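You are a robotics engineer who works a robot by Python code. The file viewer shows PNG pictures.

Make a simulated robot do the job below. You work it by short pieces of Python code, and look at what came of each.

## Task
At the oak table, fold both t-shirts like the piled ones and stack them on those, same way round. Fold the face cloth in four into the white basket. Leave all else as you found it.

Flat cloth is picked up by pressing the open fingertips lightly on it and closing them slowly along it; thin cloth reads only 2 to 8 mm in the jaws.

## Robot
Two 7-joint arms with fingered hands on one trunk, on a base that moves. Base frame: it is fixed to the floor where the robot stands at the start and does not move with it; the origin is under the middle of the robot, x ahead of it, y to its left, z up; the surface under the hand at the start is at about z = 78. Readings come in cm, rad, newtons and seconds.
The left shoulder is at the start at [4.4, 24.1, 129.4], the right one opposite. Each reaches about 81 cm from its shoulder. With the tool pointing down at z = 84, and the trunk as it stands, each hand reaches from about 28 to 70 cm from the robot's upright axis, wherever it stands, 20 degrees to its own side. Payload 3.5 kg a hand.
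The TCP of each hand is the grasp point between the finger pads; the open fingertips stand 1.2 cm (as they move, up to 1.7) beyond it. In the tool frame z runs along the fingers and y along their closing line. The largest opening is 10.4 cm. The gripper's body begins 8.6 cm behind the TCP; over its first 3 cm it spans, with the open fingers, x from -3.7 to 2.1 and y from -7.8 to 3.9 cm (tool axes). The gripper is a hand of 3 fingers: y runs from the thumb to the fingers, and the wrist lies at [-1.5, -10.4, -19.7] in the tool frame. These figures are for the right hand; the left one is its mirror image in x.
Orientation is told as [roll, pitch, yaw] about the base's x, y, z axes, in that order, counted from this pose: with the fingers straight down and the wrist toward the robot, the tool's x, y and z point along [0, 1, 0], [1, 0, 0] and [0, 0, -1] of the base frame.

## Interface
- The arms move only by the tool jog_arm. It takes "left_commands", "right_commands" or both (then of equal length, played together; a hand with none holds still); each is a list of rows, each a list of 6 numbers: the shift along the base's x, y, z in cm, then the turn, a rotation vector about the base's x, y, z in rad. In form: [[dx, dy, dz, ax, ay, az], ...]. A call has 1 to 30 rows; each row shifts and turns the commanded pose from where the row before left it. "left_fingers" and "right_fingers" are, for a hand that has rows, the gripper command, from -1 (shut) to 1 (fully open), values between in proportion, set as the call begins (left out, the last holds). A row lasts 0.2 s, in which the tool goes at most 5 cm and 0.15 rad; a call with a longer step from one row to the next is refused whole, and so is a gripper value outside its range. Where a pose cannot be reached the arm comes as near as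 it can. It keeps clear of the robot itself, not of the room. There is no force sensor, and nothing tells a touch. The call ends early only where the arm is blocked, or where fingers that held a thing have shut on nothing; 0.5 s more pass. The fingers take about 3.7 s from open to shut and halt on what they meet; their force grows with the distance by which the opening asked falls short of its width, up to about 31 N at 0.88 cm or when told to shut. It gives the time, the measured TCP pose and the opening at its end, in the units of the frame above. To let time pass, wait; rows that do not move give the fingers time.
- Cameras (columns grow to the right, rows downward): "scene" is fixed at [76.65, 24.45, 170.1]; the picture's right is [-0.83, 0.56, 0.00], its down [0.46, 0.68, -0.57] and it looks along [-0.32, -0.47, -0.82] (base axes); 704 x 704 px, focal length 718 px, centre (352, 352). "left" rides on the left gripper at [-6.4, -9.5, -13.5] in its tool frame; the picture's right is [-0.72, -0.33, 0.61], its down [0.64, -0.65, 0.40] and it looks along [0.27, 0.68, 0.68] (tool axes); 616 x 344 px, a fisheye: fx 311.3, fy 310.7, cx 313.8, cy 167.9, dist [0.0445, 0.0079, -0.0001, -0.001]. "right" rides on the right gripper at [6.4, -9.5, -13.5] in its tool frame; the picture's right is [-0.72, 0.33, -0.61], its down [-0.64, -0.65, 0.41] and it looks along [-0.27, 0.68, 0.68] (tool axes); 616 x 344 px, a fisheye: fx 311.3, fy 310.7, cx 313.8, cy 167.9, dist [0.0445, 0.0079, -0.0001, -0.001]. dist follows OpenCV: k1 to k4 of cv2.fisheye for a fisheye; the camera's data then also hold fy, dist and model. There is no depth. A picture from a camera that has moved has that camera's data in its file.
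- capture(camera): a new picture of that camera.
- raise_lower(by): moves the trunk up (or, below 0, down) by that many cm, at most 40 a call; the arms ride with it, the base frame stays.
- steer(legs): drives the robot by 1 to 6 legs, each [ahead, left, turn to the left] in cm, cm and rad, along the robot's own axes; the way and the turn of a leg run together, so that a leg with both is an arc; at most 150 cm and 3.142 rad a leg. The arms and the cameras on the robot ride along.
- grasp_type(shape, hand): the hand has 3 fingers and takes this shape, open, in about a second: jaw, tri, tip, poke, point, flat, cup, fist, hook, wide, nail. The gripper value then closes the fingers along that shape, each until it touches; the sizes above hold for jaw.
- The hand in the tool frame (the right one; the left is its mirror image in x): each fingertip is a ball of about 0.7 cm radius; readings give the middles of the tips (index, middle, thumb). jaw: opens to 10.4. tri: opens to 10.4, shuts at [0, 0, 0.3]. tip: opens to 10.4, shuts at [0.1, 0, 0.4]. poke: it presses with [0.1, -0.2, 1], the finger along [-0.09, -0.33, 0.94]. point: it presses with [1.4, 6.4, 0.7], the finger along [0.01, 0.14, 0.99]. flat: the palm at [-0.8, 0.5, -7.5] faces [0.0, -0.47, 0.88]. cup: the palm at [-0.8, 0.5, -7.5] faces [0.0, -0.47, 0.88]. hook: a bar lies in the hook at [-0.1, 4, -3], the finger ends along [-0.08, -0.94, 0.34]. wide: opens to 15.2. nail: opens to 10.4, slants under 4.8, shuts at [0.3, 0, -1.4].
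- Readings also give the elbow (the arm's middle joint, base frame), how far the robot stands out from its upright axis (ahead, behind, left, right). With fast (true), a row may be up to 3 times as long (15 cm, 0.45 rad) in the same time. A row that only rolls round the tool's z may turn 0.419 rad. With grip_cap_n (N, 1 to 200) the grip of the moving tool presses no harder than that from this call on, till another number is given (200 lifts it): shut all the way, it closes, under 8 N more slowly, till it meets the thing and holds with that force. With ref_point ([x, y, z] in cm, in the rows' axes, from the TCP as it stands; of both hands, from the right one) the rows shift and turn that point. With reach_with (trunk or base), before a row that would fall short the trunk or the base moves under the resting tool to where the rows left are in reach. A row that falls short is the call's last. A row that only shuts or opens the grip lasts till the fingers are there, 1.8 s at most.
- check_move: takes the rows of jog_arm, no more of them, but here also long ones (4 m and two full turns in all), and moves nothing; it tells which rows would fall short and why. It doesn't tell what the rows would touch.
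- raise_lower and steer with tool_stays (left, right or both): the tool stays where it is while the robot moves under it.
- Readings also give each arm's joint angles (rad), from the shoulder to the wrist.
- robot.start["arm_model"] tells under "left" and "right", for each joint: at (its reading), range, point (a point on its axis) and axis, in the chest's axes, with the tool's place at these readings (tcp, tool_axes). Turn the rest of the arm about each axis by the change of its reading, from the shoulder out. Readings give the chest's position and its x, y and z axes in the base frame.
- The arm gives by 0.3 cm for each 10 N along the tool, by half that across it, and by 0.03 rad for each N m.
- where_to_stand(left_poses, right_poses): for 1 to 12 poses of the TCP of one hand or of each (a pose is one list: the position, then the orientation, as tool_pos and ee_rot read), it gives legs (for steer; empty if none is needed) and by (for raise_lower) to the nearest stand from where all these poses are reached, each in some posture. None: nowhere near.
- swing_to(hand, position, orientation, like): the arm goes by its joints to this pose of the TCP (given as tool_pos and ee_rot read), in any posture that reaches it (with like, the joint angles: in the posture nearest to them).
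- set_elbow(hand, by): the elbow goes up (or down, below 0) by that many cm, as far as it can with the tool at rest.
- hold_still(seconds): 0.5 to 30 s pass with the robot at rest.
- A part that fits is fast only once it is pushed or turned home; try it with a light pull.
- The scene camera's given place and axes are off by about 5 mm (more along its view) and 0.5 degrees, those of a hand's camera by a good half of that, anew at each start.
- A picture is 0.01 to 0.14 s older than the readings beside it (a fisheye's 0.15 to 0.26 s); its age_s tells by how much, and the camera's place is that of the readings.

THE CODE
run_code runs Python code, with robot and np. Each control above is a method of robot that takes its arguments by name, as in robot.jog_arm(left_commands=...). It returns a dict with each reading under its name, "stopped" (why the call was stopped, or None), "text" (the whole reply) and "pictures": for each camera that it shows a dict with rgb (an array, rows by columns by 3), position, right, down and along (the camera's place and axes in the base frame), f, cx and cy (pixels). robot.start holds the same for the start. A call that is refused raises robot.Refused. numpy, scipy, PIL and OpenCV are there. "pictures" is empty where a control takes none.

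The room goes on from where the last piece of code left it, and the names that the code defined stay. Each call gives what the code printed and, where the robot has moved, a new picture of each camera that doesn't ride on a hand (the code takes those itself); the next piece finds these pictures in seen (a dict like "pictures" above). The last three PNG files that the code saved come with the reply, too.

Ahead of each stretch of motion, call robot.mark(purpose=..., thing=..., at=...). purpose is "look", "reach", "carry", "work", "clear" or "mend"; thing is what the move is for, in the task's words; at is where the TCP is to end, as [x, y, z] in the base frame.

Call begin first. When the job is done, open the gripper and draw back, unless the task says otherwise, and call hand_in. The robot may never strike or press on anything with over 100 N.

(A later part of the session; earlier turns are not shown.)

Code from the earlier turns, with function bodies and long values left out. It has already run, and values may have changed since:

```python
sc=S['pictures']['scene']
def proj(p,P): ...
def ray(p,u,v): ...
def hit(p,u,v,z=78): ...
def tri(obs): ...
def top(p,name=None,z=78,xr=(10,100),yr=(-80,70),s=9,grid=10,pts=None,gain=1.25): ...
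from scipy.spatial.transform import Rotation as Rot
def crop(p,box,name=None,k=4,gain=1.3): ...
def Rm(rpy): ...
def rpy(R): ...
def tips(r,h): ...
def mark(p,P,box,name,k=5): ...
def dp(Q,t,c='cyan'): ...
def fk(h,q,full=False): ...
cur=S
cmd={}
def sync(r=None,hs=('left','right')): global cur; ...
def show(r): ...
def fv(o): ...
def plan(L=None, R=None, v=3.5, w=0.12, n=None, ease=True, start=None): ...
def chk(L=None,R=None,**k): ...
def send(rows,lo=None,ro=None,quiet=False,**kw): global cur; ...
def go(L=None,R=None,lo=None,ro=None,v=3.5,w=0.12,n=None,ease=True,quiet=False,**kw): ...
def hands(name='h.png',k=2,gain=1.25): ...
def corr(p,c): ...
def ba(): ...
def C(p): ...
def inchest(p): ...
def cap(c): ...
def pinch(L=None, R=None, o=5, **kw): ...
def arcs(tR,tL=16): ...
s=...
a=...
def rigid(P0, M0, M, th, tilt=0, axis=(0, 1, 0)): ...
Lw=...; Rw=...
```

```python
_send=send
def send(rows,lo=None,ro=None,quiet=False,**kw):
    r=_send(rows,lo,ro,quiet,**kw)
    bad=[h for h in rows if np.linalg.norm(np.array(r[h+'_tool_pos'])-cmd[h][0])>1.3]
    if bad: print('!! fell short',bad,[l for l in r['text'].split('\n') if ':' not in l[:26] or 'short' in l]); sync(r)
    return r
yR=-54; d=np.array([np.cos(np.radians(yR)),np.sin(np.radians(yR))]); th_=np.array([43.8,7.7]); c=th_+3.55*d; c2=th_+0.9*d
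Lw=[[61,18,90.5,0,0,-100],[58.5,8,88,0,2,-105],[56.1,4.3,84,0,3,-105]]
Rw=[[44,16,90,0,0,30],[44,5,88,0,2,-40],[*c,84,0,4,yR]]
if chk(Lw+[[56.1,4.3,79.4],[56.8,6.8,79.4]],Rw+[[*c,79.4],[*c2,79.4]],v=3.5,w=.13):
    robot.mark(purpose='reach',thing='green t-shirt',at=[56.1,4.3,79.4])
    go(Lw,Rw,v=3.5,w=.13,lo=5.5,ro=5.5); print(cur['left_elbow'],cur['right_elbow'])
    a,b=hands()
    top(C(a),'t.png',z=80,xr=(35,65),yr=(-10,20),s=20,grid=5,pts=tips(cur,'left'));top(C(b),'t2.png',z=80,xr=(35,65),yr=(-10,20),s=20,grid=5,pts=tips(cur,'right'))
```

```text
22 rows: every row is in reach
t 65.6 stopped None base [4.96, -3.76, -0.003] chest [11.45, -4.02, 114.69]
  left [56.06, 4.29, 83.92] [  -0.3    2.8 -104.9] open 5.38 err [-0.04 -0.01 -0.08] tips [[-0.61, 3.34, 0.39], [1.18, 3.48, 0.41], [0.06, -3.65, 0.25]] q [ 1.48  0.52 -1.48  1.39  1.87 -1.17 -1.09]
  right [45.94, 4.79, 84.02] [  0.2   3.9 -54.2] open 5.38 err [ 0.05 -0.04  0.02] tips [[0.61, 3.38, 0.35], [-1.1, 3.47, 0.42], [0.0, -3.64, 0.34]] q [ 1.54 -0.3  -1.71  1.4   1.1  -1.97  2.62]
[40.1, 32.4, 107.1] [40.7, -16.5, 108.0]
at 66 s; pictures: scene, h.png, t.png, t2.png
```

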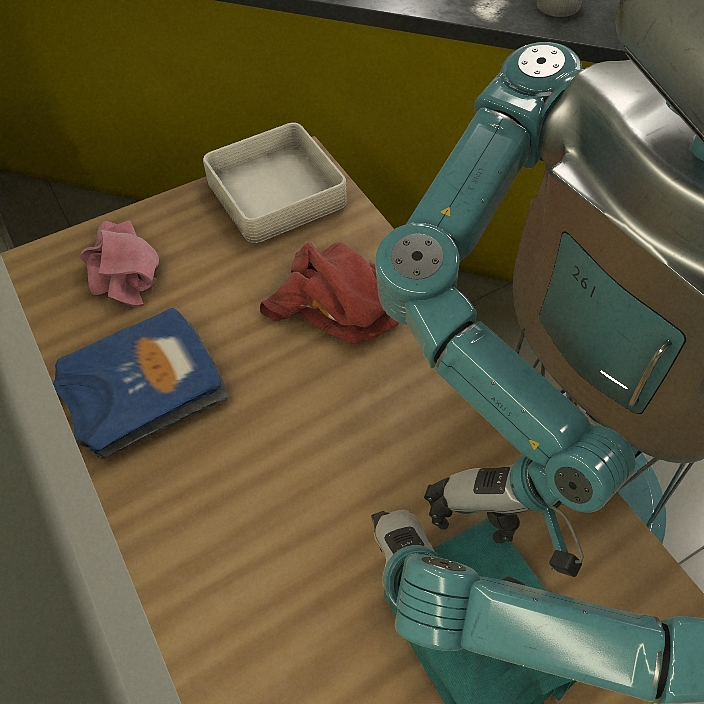

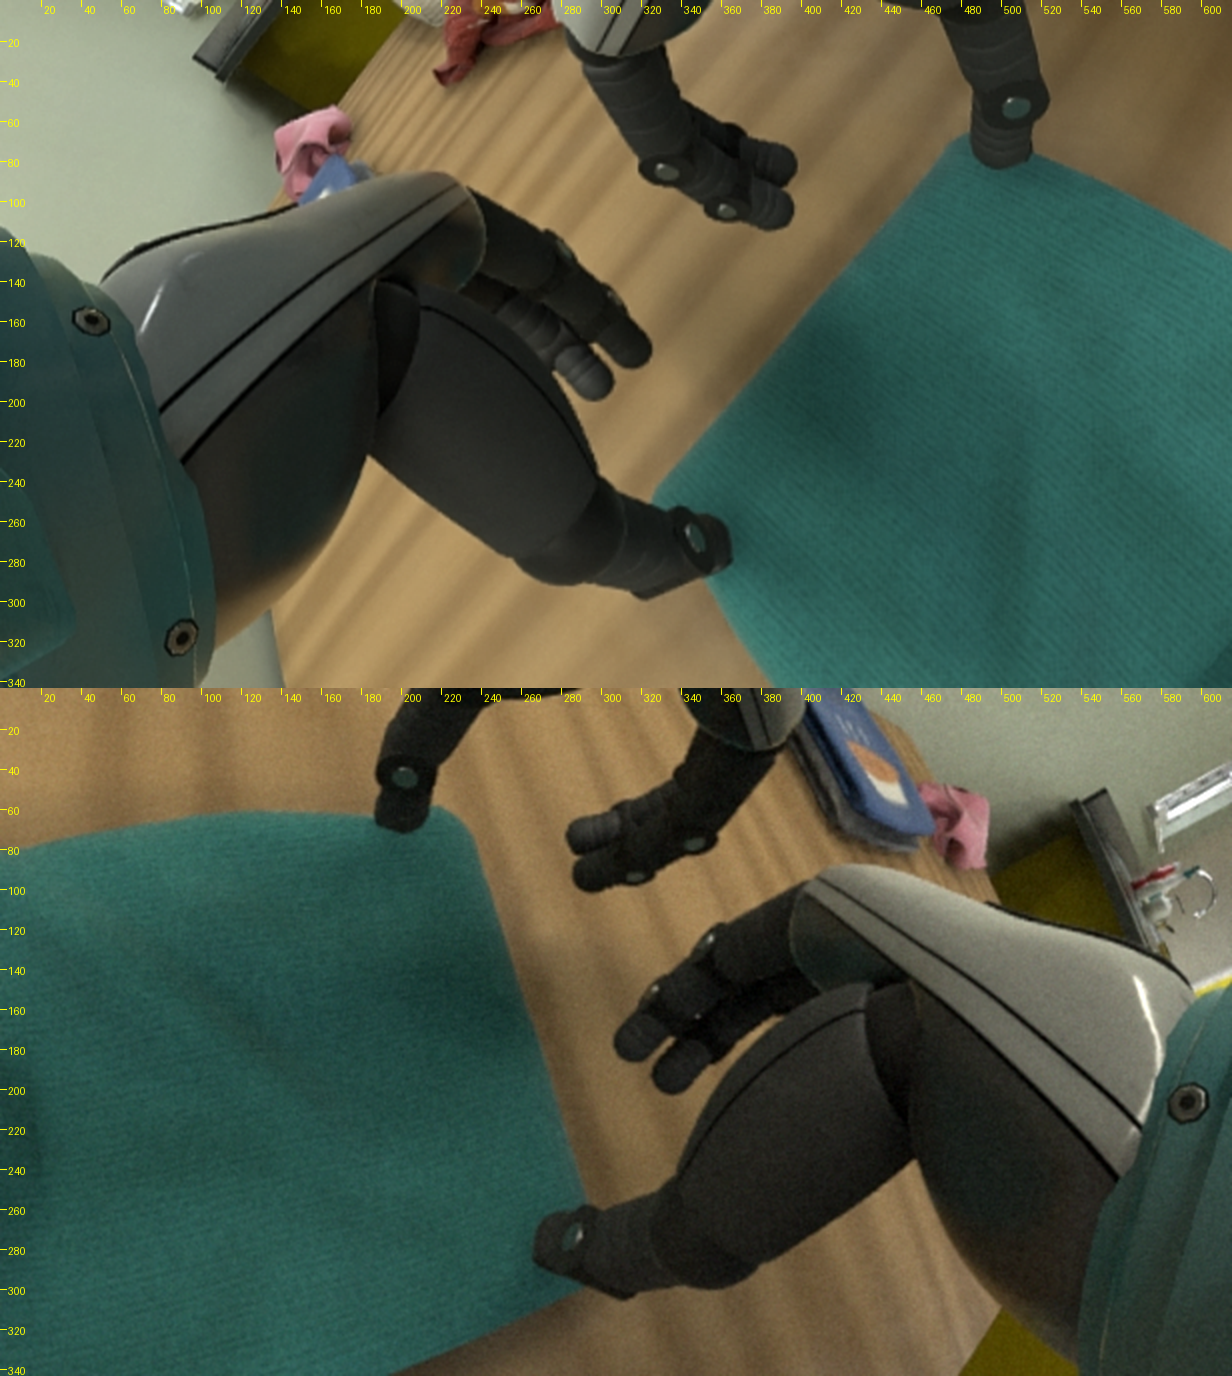

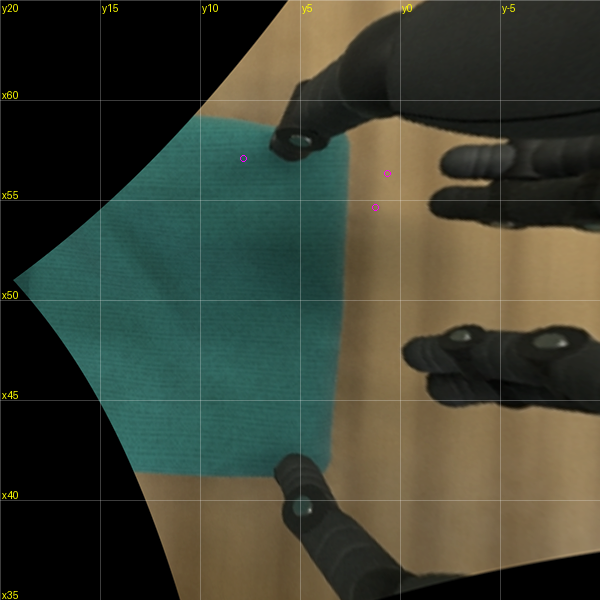

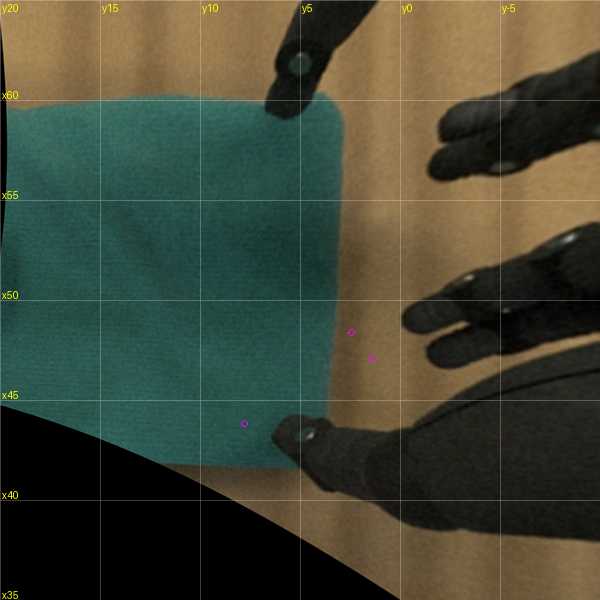

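```python
go([[56.1,4.3,79.4]],[[c[0],c[1]-.15,79.45]],v=1.3)
robot.mark(purpose='work',thing='green t-shirt',at=[56.7,6.6,79.4])
pinch([.6,2.3,0],list(-2.4*d)+[0],o=5.5)
a,b=hands()
```

```text
t 67.2 stopped None base [4.96, -3.77, -0.003] chest [11.38, -4.04, 114.73]
  left [56.08, 4.24, 79.6] [-1.000e-01  3.100e+00 -1.049e+02] open 5.41 err [-0.02 -0.06  0.2 ] tips [[-0.61, 3.34, 0.39], [1.18, 3.48, 0.41], [0.06, -3.65, 0.25]] q [ 1.42  0.49 -1.52  1.32  1.86 -1.1  -1.16]
  right [45.91, 4.7, 79.59] [  0.2   4.1 -54.1] open 5.44 err [0.02 0.02 0.14] tips [[0.61, 3.38, 0.35], [-1.1, 3.47, 0.42], [0.0, -3.64, 0.34]] q [ 1.38 -0.29 -1.7   1.33  0.92 -1.96  2.57]
t 69.9 stopped None base [4.96, -3.76, -0.003] chest [11.35, -4.03, 114.72]
  left [56.48, 6.49, 79.76] [  -0.2    3.  -104.9] open 0.03 err [-0.22 -0.11  0.36] tips [[-0.52, 0.42, 0.42], [1.13, 0.44, 0.45], [0.05, -1.5, 0.28]] q [ 1.41  0.53 -1.5   1.31  1.88 -1.14 -1.21]
  right [44.71, 6.53, 79.77] [  0.5   3.8 -54.3] open 0.0 err [ 0.23 -0.09  0.32] tips [[0.67, 0.52, 0.51], [-1.03, 0.42, 0.36], [0.12, -1.48, 0.31]] q [ 1.36 -0.36 -1.7   1.28  0.92 -1.98  2.58]
at 70 s; pictures: scene, h.png
```

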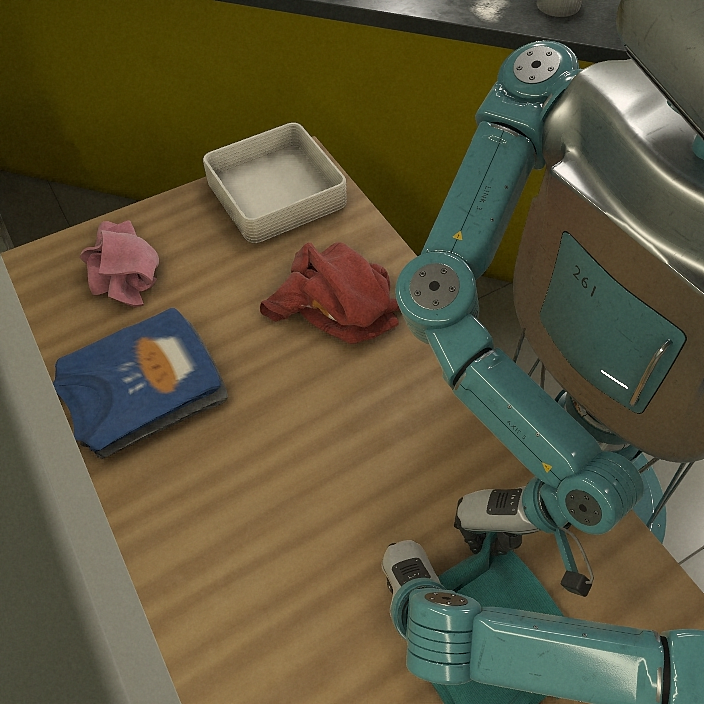

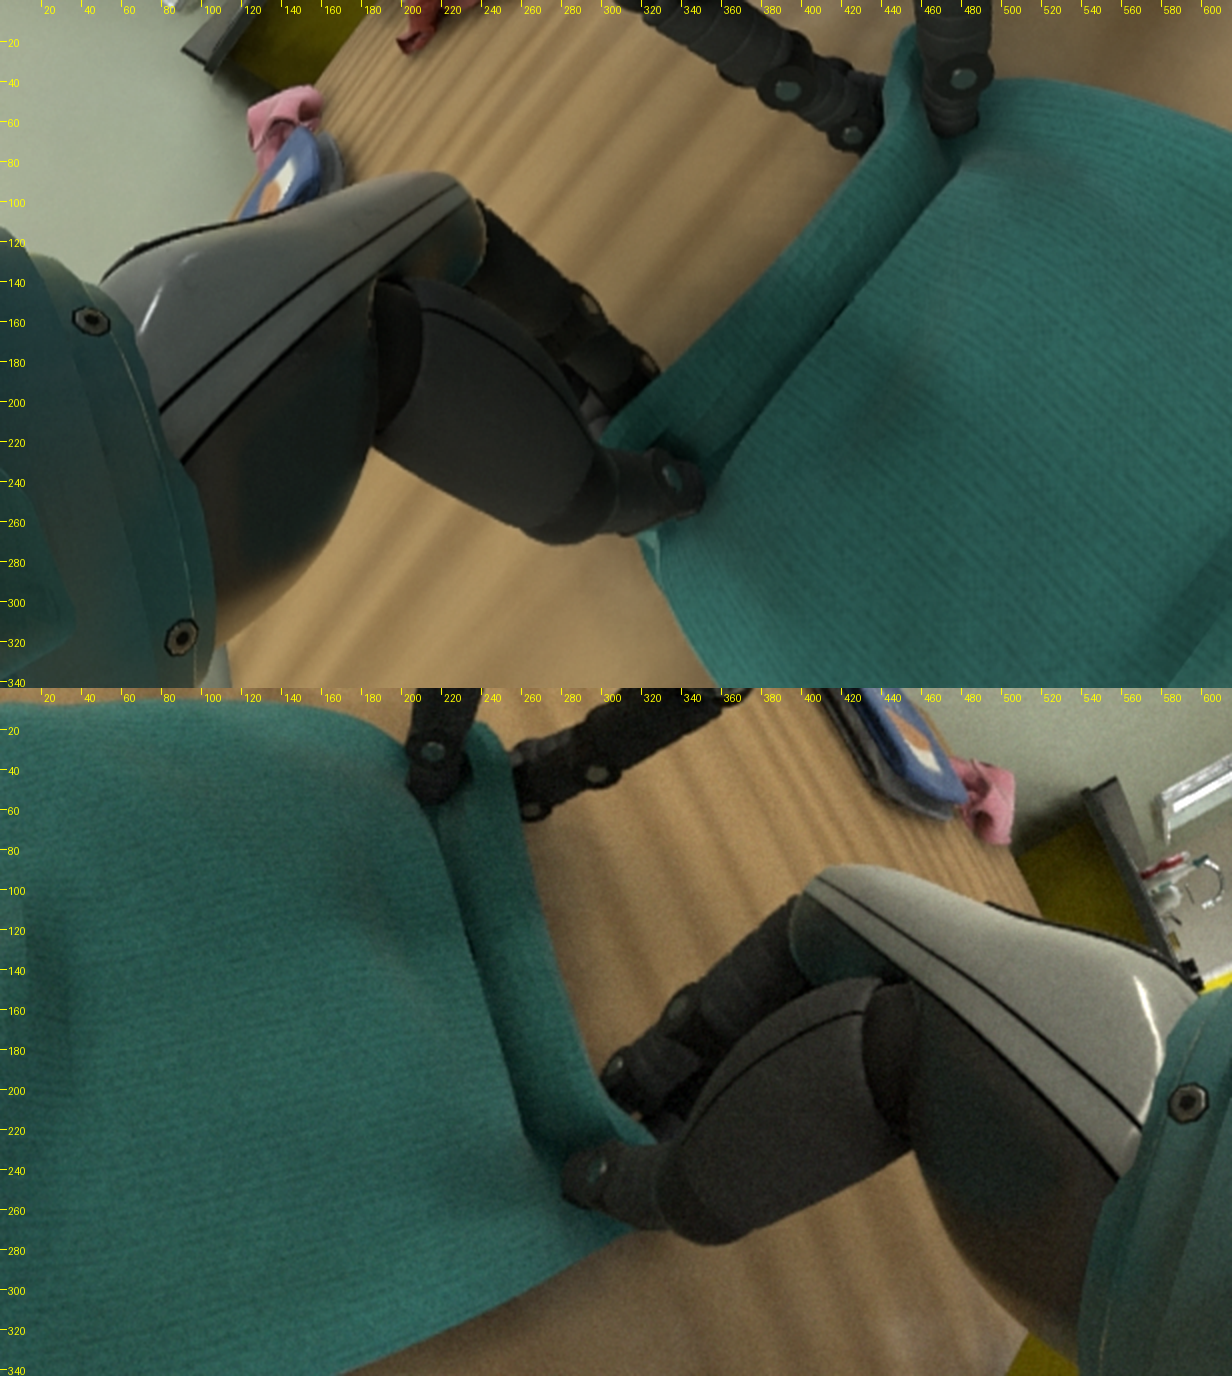

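```python
def pose(h): return list(cmd[h][0])+list(np.degrees(rpy(cmd[h][1])))
PL,PR=pose('left'),pose('right'); M0=(np.array(PL[:3])+PR[:3])/2
Lw=[];Rw=[]
for M,th,ti in(([51.2,5.8,86],2,0),([52,4,94],6,0),([54,0,101],18,0),([58,-7,104.5],58,-5),([63,-14,105],93,-15)):
    Lw.append(rigid(PL,M0,M,th,ti)); Rw.append(rigid(PR,M0,M,th,ti))
if chk(Lw,Rw,v=2.5,w=.1):
    robot.mark(purpose='carry',thing='green t-shirt',at=Lw[-1][:3])
    go(Lw,Rw,v=2.5,w=.1); print(cur['left_elbow'],cur['right_elbow'])
    a,b=hands(); s=cap('scene'); crop(s,(150,250,500,600),'a.png',k=3,gain=1.5)
```

```text
25 rows: every row is in reach
t 76.5 stopped None base [4.96, -3.76, -0.003] chest [11.43, -4.01, 114.77]
  left [62.65, -8.06, 104.85] [  2.7 -11.5 -12.5] open 0.0 err [-0.06 -0.16 -0.05] tips [[-0.59, 0.28, 0.35], [1.17, 0.49, 0.44], [0.29, -1.41, 0.28]] q [ 2.07  0.18 -1.7   1.64  1.04 -1.28  1.36]
  right [63.39, -20.02, 105.17] [-9.1 -7.8 38.9] open 0.0 err [0.1  0.08 0.07] tips [[0.65, 0.49, 0.47], [-1.14, 0.22, 0.41], [0.53, -1.49, 0.22]] q [ 2.05  0.84 -1.67  1.84  1.37 -0.95  0.4 ]
[42.1, 22.7, 123.6] [34.7, -48.6, 120.8]
at 77 s; pictures: scene, h.png, a.png
```

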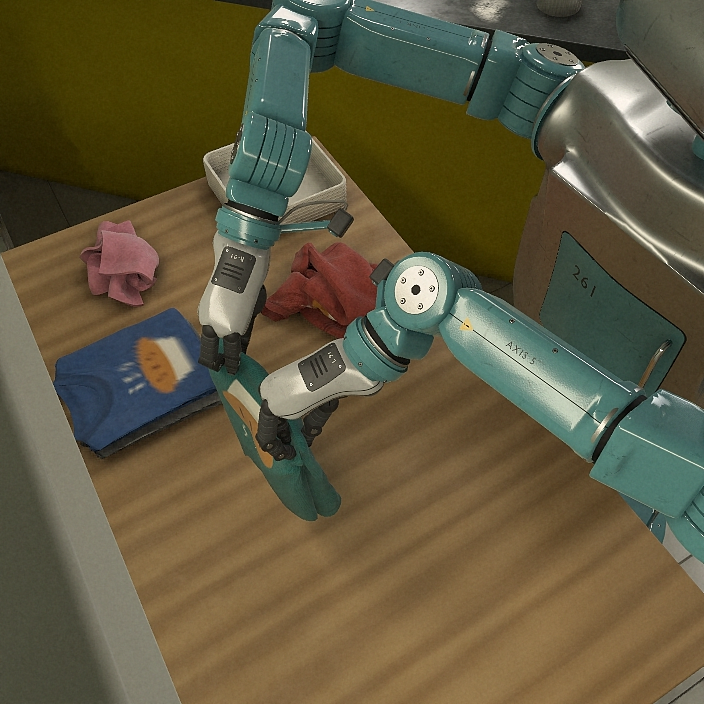

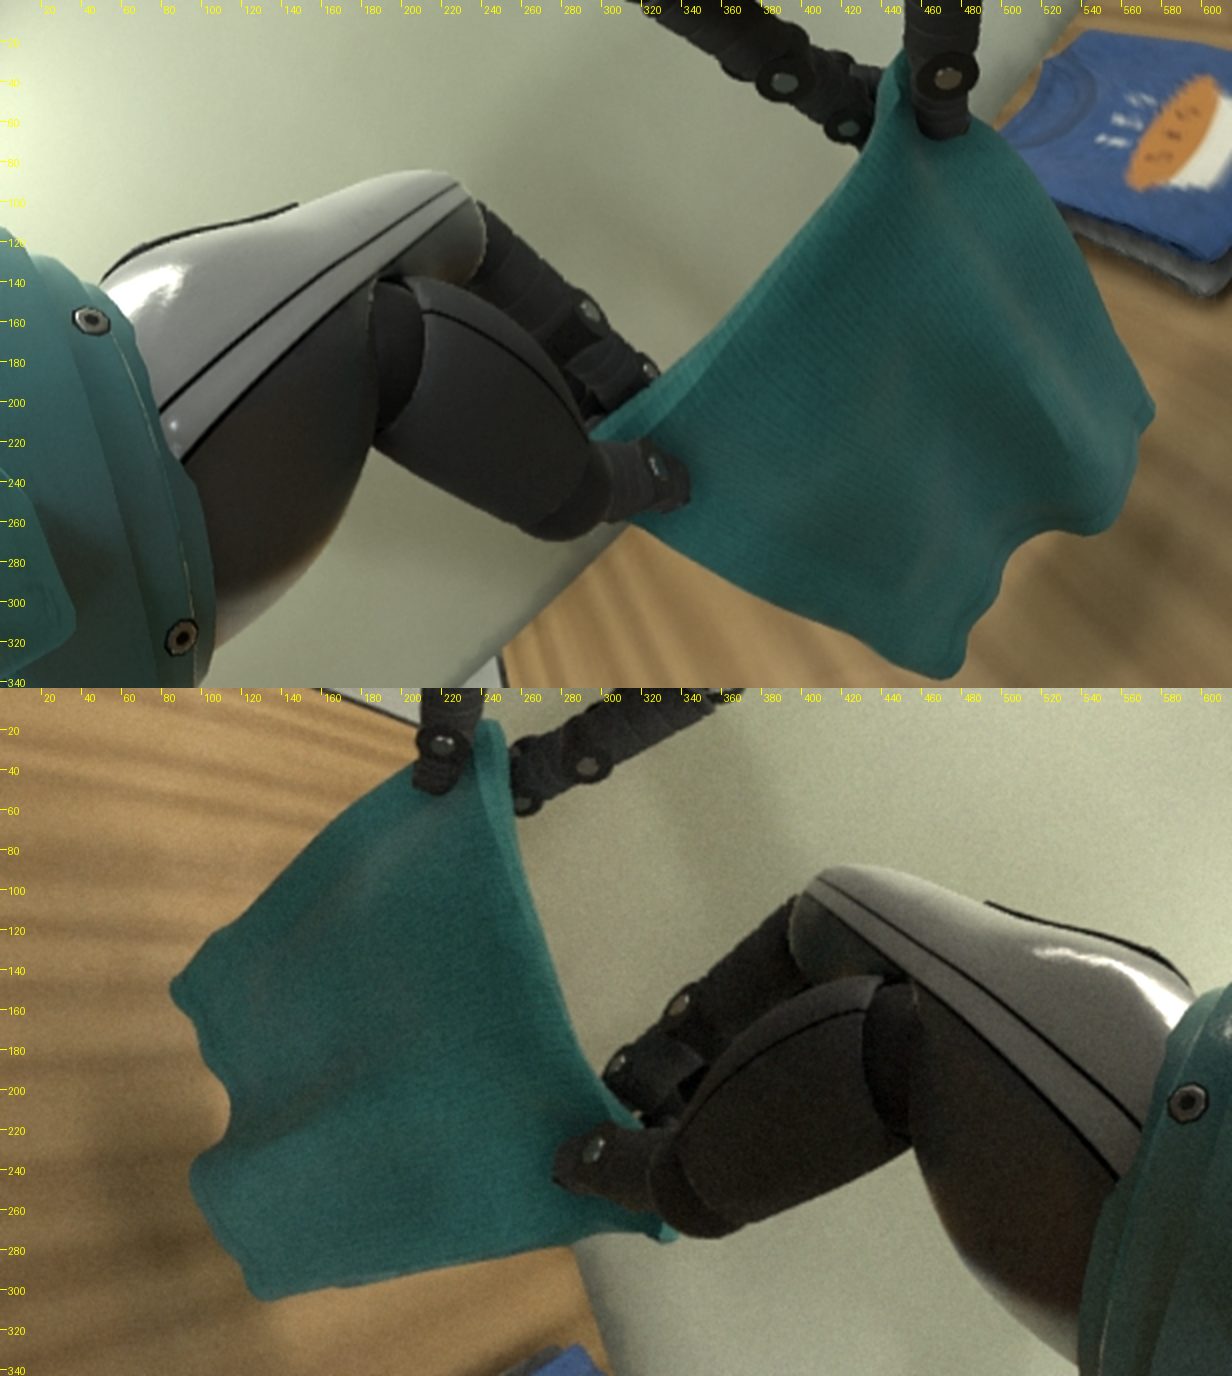

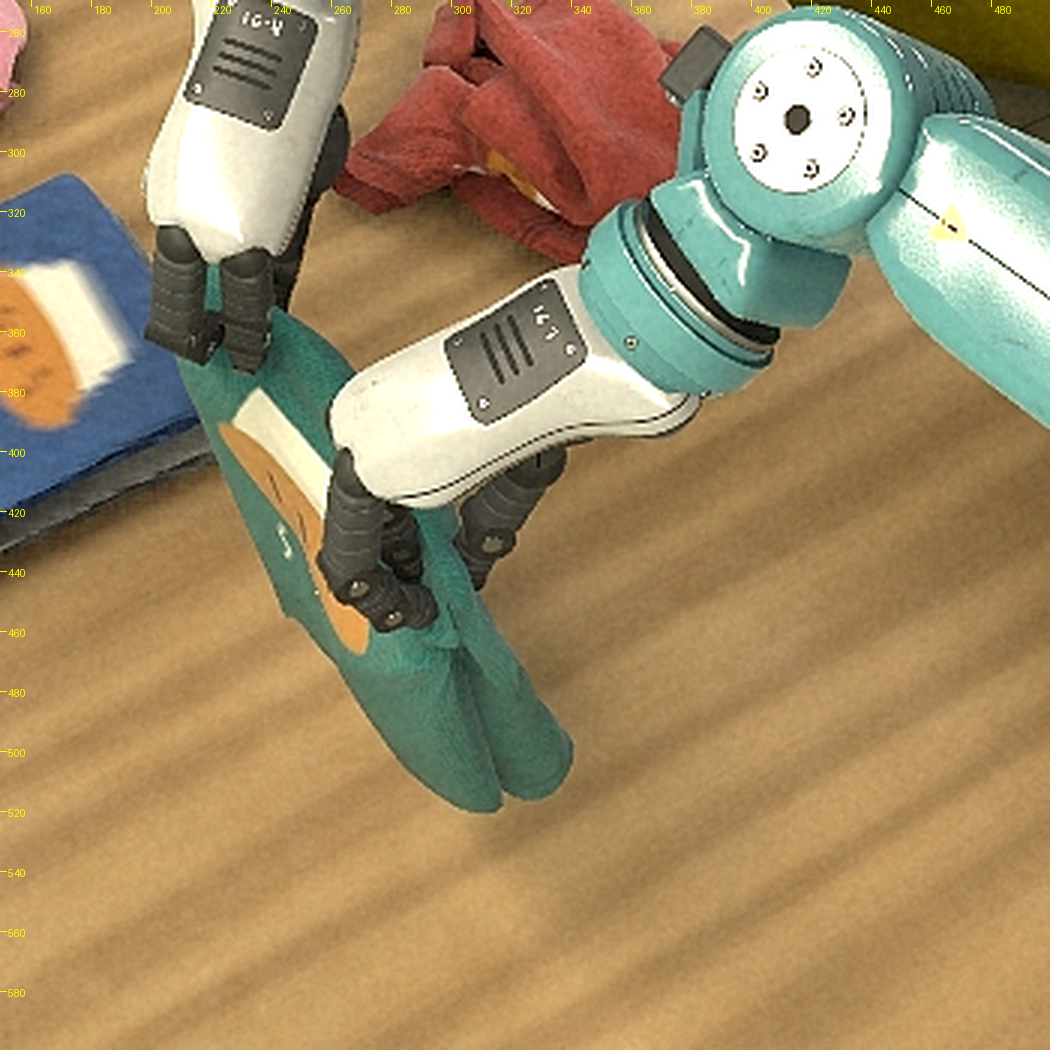

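```python
print(tri([(C(a),474,337),(C(b),86,149),(C(s),336,508)])); print(tri([(C(a),577,205),(C(b),130,304)])); print(hit(C(s),312,519,87))
top(C(sc),'t.png',z=81.8,xr=(55,90),yr=(-58,-25),s=20,grid=5)
robot.mark(purpose='carry',thing='green t-shirt',at=[62,-30,105])
r=robot.steer(legs=[[-1,-22,0]]); sync(r); show(r)
```

```text
(array([58.71507931, -6.36332864, 85.08986368]), [array([-3.1,  1.8]), array([2.5, 4. ]), array([ 2.5, -0.9])])
(array([ 58.85780743, -21.7954305 ,  86.94890781]), [array([-0.8, -0.6]), array([-0.9,  0.2])])
[62.62076566 -6.1757985  87.        ]
t 79.4 stopped None base [3.98, -25.75, 0.007] chest [10.4, -25.91, 114.77]
  left [61.63, -29.9, 104.85] [  2.7 -11.5 -12.4] open 0.0 err [0. 0. 0.] tips [[-0.59, 0.28, 0.35], [1.17, 0.49, 0.44], [0.29, -1.41, 0.28]] q [ 2.07  0.18 -1.7   1.64  1.04 -1.28  1.36]
  right [62.36, -41.84, 105.15] [-9.1 -7.8 39. ] open 0.0 err [0. 0. 0.] tips [[0.65, 0.49, 0.47], [-1.14, 0.22, 0.41], [0.53, -1.49, 0.22]] q [ 2.05  0.84 -1.67  1.84  1.37 -0.95  0.4 ]
at 79 s; pictures: scene, t.png
```

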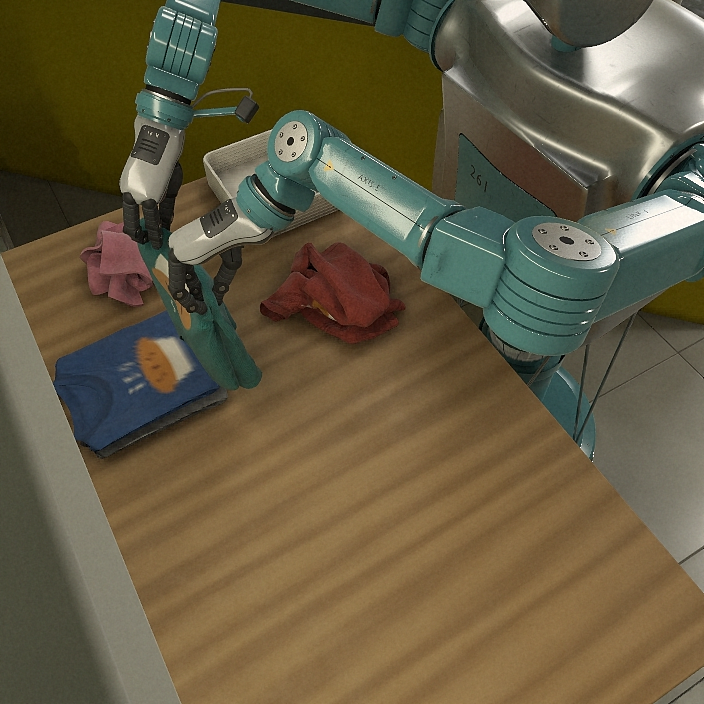

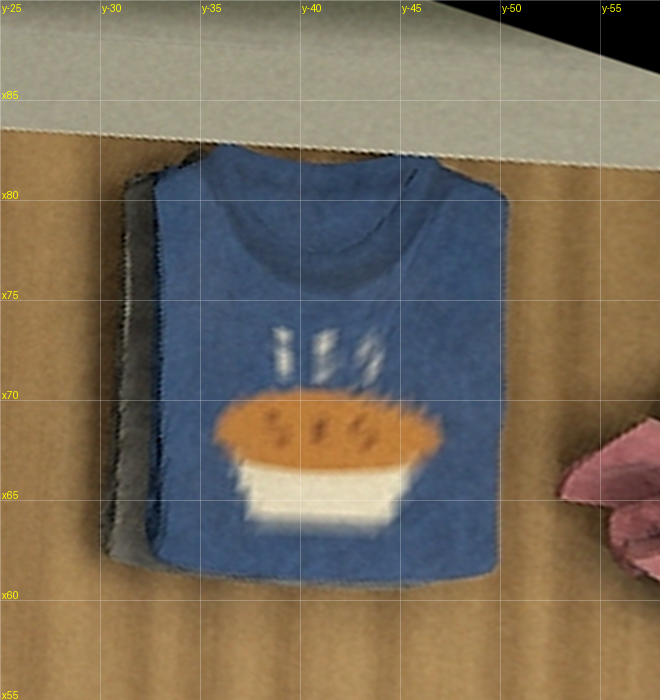

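```python
PL,PR=pose('left'),pose('right'); M0=(np.array(PL[:3])+PR[:3])/2; print(M0, np.degrees(np.arctan2(PL[0]-PR[0],PL[1]-PR[1])))
def pair(lst):
    return [rigid(PL,M0,M,th,ti) for M,th,ti in lst],[rigid(PR,M0,M,th,ti) for M,th,ti in lst]
for ti,x in((-25,82),(-32,82),(-32,81)):
    Lw,Rw=pair([([73,-40,105.5],0,ti*.6),([x,-41.5,104],0,ti),([x,-41.5,101],0,ti),([74,-41.4,97],0,ti*.9),([67,-41.3,90],0,ti*.7),([64.5,-41.3,85],0,-15)])
    chk(Lw,Rw,v=3)
```

```text
[ 61.995 -35.87  105.   ] -3.4986533323642943
18 rows: every row is in reach
18 rows: every row is in reach
18 rows: every row is in reach
at 81 s; pictures: scene
```

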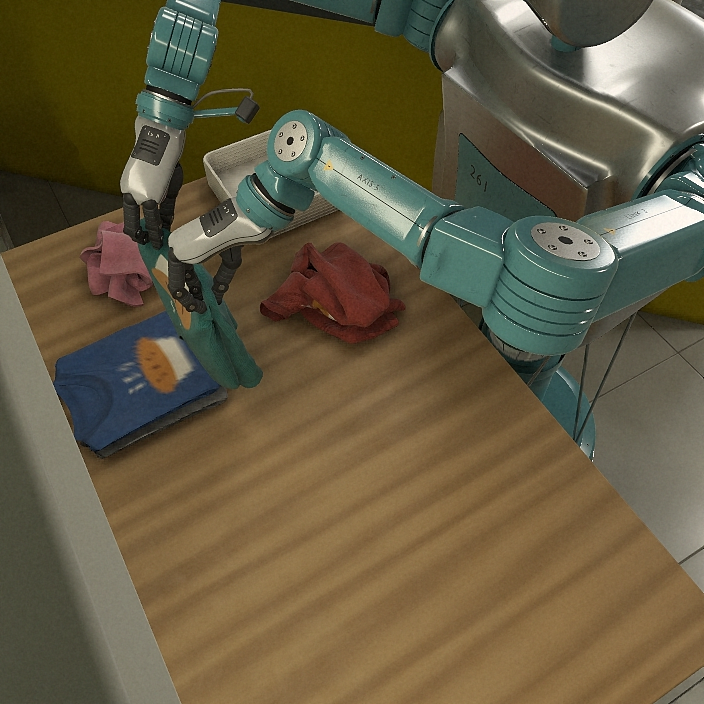

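```python
Lw,Rw=pair([([73,-40,105.5],-1,-17),([81.5,-41.5,104],-2,-30)])
robot.mark(purpose='carry',thing='green t-shirt',at=Lw[-1][:3])
go(Lw,Rw,v=2.2,w=.08); print(cur['left_elbow'],cur['right_elbow'])
a,b=hands(); s=cap('scene'); crop(s,(0,200,260,500),'a.png',k=4,gain=1.5)
```

```text
t 83.4 stopped None base [4.04, -25.99, 0.001] chest [10.4, -25.92, 114.75]
  left [81.33, -35.71, 103.71] [ 11.7 -40.2 -18.5] open 0.0 err [-0.11 -0.19 -0.08] tips [[-0.59, 0.28, 0.35], [1.11, 0.58, 0.66], [0.27, -1.23, 0.41]] q [ 1.72 -0.25 -1.61  0.62  0.27 -0.72  1.24]
  right [81.49, -47.34, 104.13] [-29.5 -30.9  44.1] open 0.0 err [-0.07  0.14 -0.08] tips [[0.57, 0.63, 0.42], [-1.14, 0.22, 0.41], [0.38, -1.27, 0.23]] q [ 1.78  0.68 -1.64  1.25  0.9  -0.34  0.29]
[40.8, -12.1, 113.3] [37.7, -66.7, 115.0]
at 84 s; pictures: scene, h.png, a.png
```

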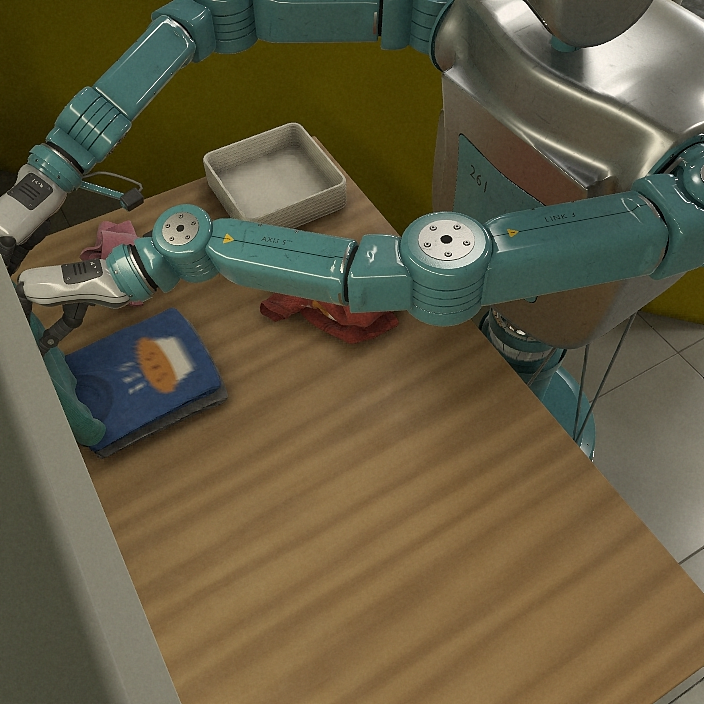

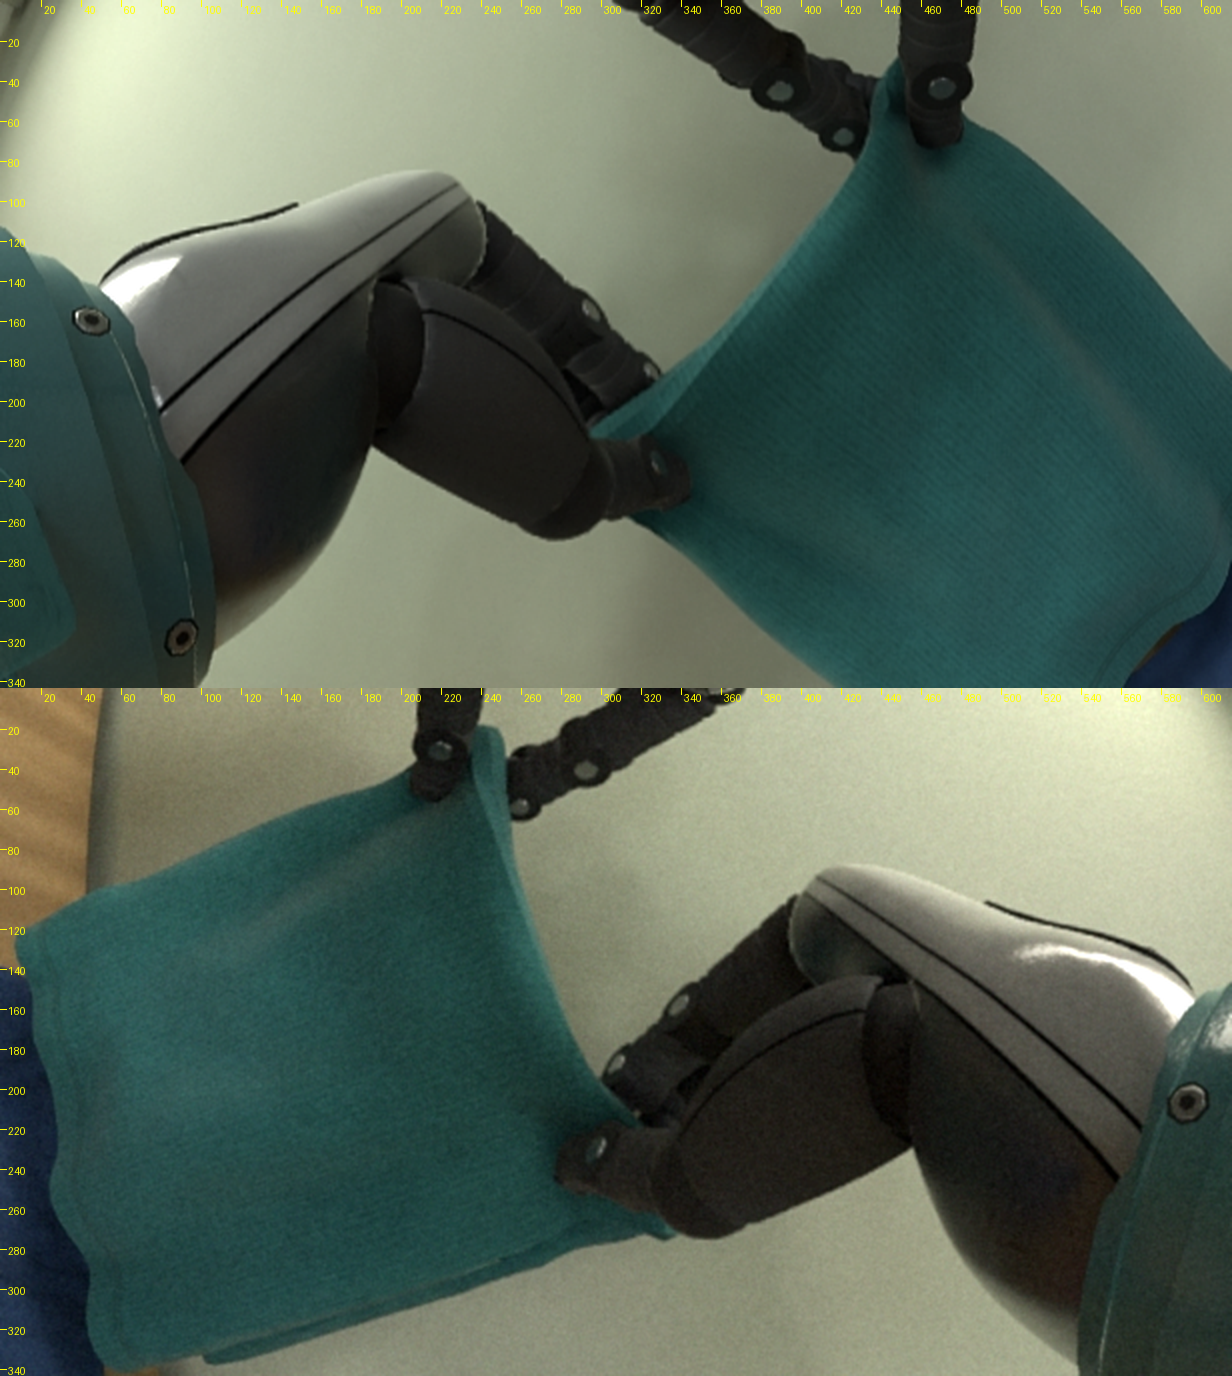

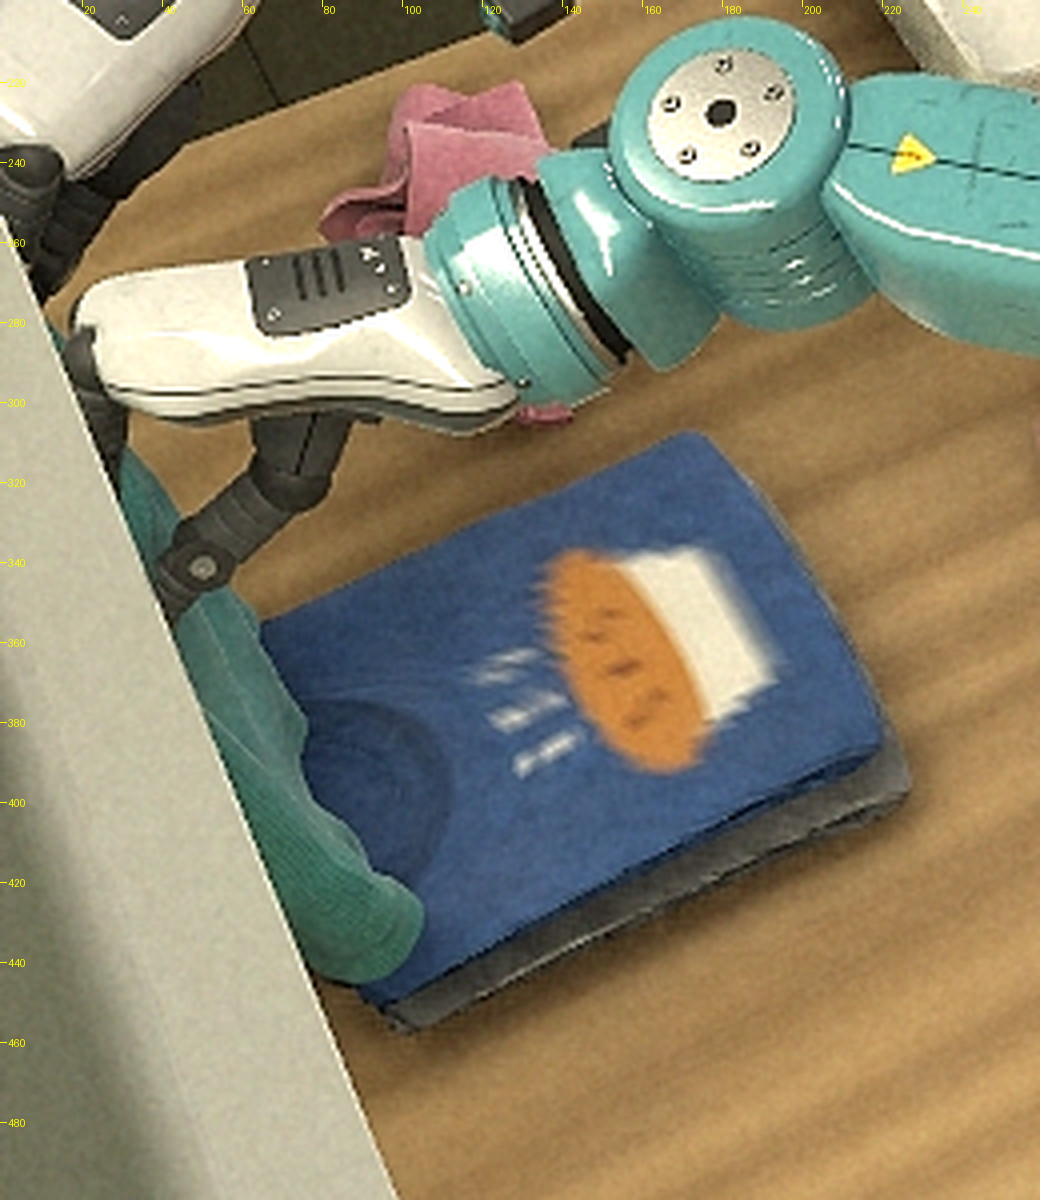

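```python
Lw,Rw=pair([([80.8,-41.5,102],-2,-30),([77.3,-41.5,100.4],-2,-29),([72.3,-41.45,96.8],-2,-26),([67.7,-41.4,91.3],-2,-21),([65.2,-41.35,87],-2,-17)])
if chk(Lw,Rw,v=1.6):
    robot.mark(purpose='carry',thing='green t-shirt',at=Lw[-1][:3])
    go(Lw,Rw,v=1.6); print(cur['left_elbow'],cur['right_elbow'])
    a,b=hands(); s=cap('scene'); top(C(s),'t.png',z=84,xr=(55,90),yr=(-58,-25),s=20,grid=5)
```

```text
17 rows: every row is in reach
t 88.9 stopped None base [4.04, -25.99, 0.001] chest [10.41, -25.93, 114.74]
  left [64.96, -35.54, 86.84] [  7.4 -28.  -15.9] open 0.0 err [-0.13 -0.17  0.03] tips [[-0.59, 0.28, 0.35], [1.12, 0.51, 0.57], [0.27, -1.23, 0.41]] q [ 1.41  0.   -1.66  1.41  0.09 -1.25  1.45]
  right [65.23, -47.22, 87.18] [-20.2 -21.3  40. ] open 0.0 err [-0.08  0.11 -0.01] tips [[0.57, 0.63, 0.42], [-1.14, 0.22, 0.41], [0.38, -1.27, 0.23]] q [ 1.32  0.98 -1.47  1.87  0.36 -0.59  0.71]
[40.7, -4.6, 104.1] [29.9, -73.5, 106.8]
at 90 s; pictures: scene, h.png, t.png
```

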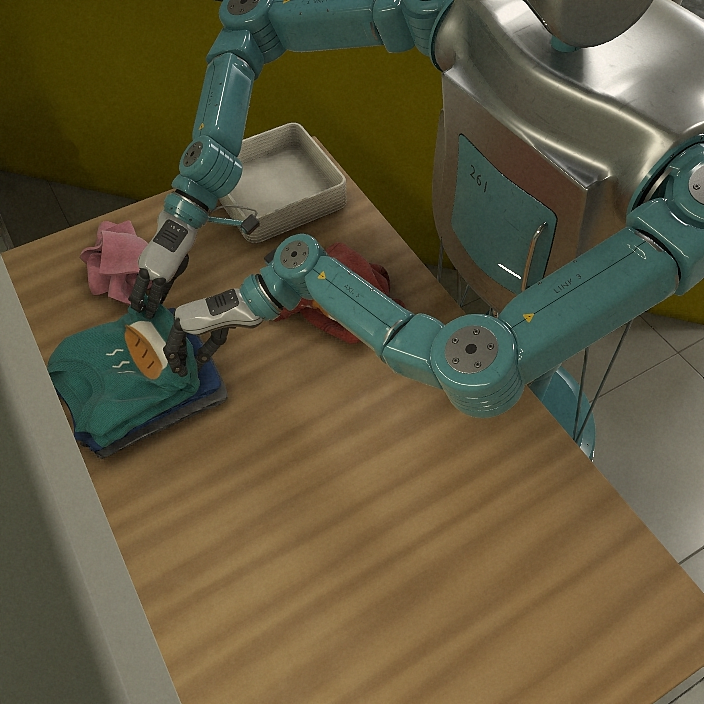

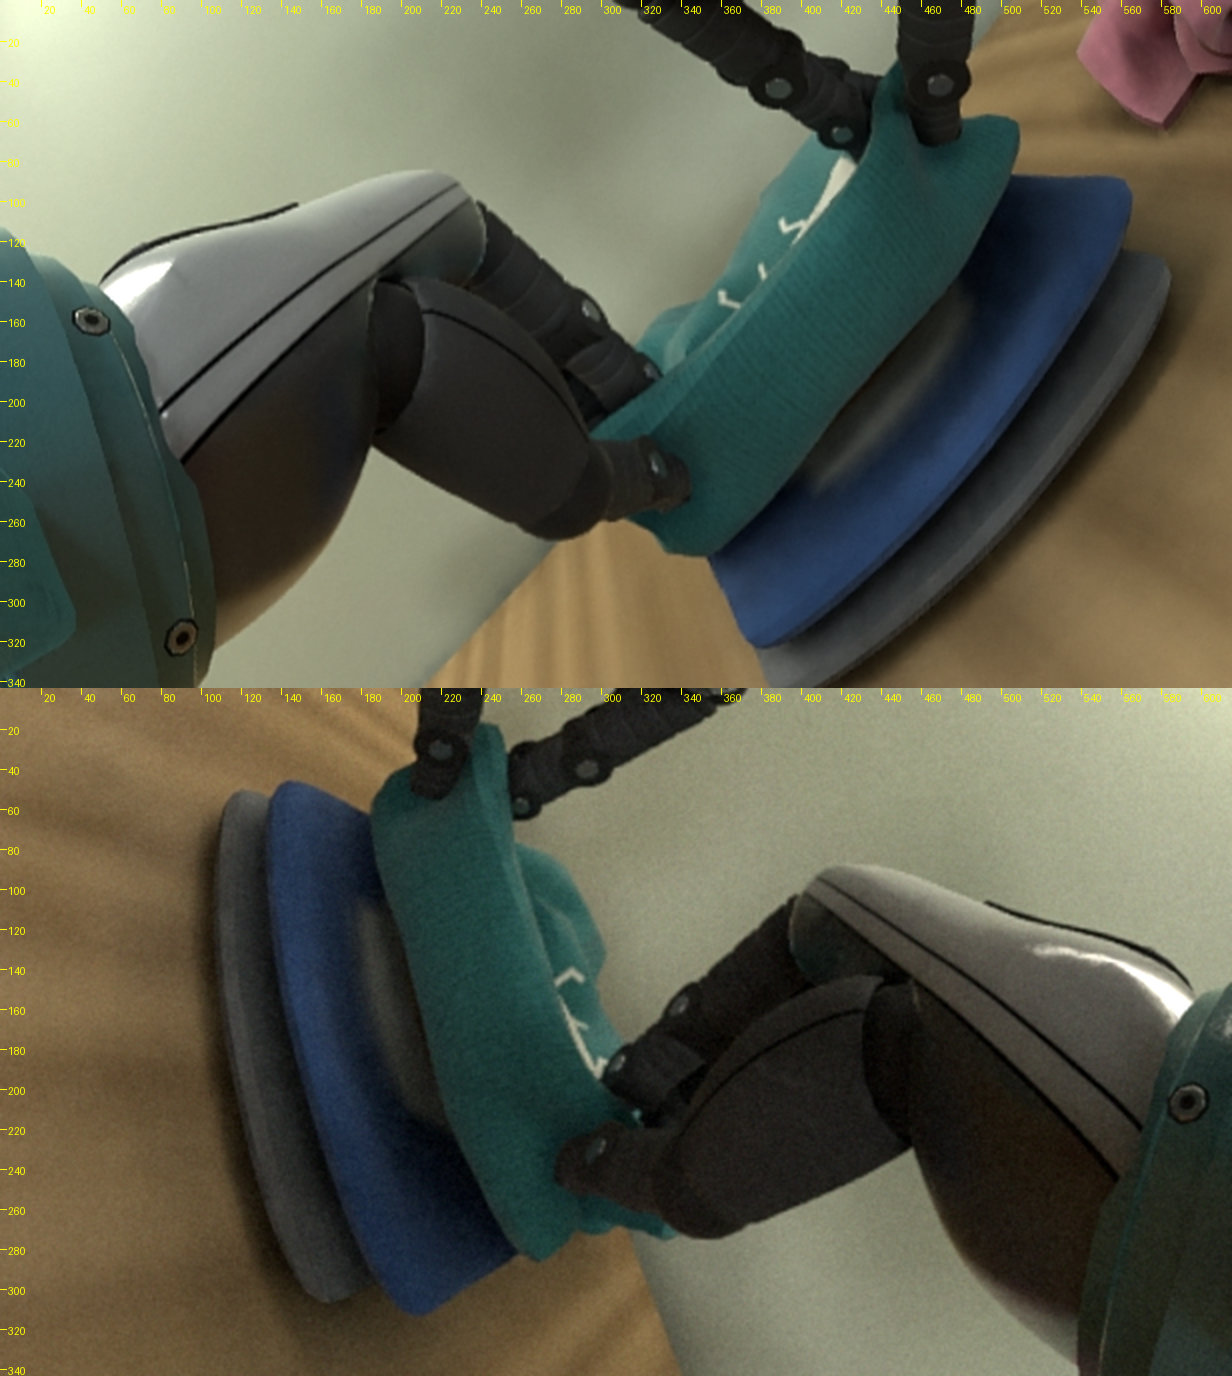

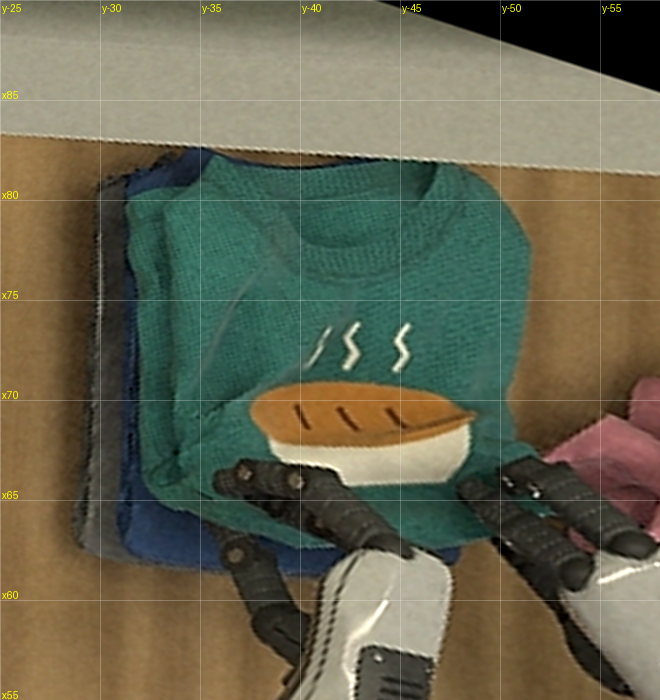

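```python
Lw,Rw=pair([([64.0,-41.3,85.2],-2,-17)])
go(Lw,Rw,v=1)
robot.mark(purpose='clear',thing='green t-shirt',at=[58,-35.5,87])
Lw,Rw=pair([([63.7,-41.3,85.3],-2,-16),([62,-41.3,85.6],-2,-11),([59,-41.3,87],-2,-5)])
go(Lw,Rw,lo=3.2,ro=3.2,n=9)
a,b=hands()
```

```text
t 94.0 stopped None base [4.04, -25.99, 0.001] chest [10.4, -25.92, 114.74]
  left [63.83, -35.52, 85.14] [  7.4 -28.1 -15.9] open 0.0 err [-0.06 -0.2   0.13] tips [[-0.59, 0.28, 0.35], [1.12, 0.51, 0.57], [0.27, -1.23, 0.41]] q [ 1.39  0.   -1.7   1.43  0.05 -1.26  1.5 ]
  right [64.09, -47.19, 85.5] [-20.2 -21.3  40. ] open 0.0 err [-0.02  0.09  0.11] tips [[0.57, 0.63, 0.42], [-1.14, 0.22, 0.41], [0.38, -1.27, 0.23]] q [ 1.26  0.99 -1.45  1.89  0.28 -0.59  0.76]
t 96.4 stopped None base [4.04, -25.99, 0.001] chest [10.36, -25.93, 114.83]
  left [58.82, -35.34, 86.9] [  4.  -16.4 -14.9] open 3.26 err [-0.04 -0.02  0.06] tips [[-0.63, 2.29, 0.36], [1.13, 2.3, 0.38], [0.01, -2.46, 0.34]] q [ 1.43  0.04 -1.6   1.6   0.32 -1.4   1.4 ]
  right [59.14, -47.32, 87.2] [-12.4 -11.9  37.6] open 3.49 err [-0.   -0.04  0.04] tips [[0.53, 2.35, 0.29], [-1.05, 2.28, 0.39], [0.0, -2.42, 0.28]] q [ 1.42  1.07 -1.53  2.03  0.68 -0.73  0.6 ]
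at 96 s; pictures: scene, h.png
```

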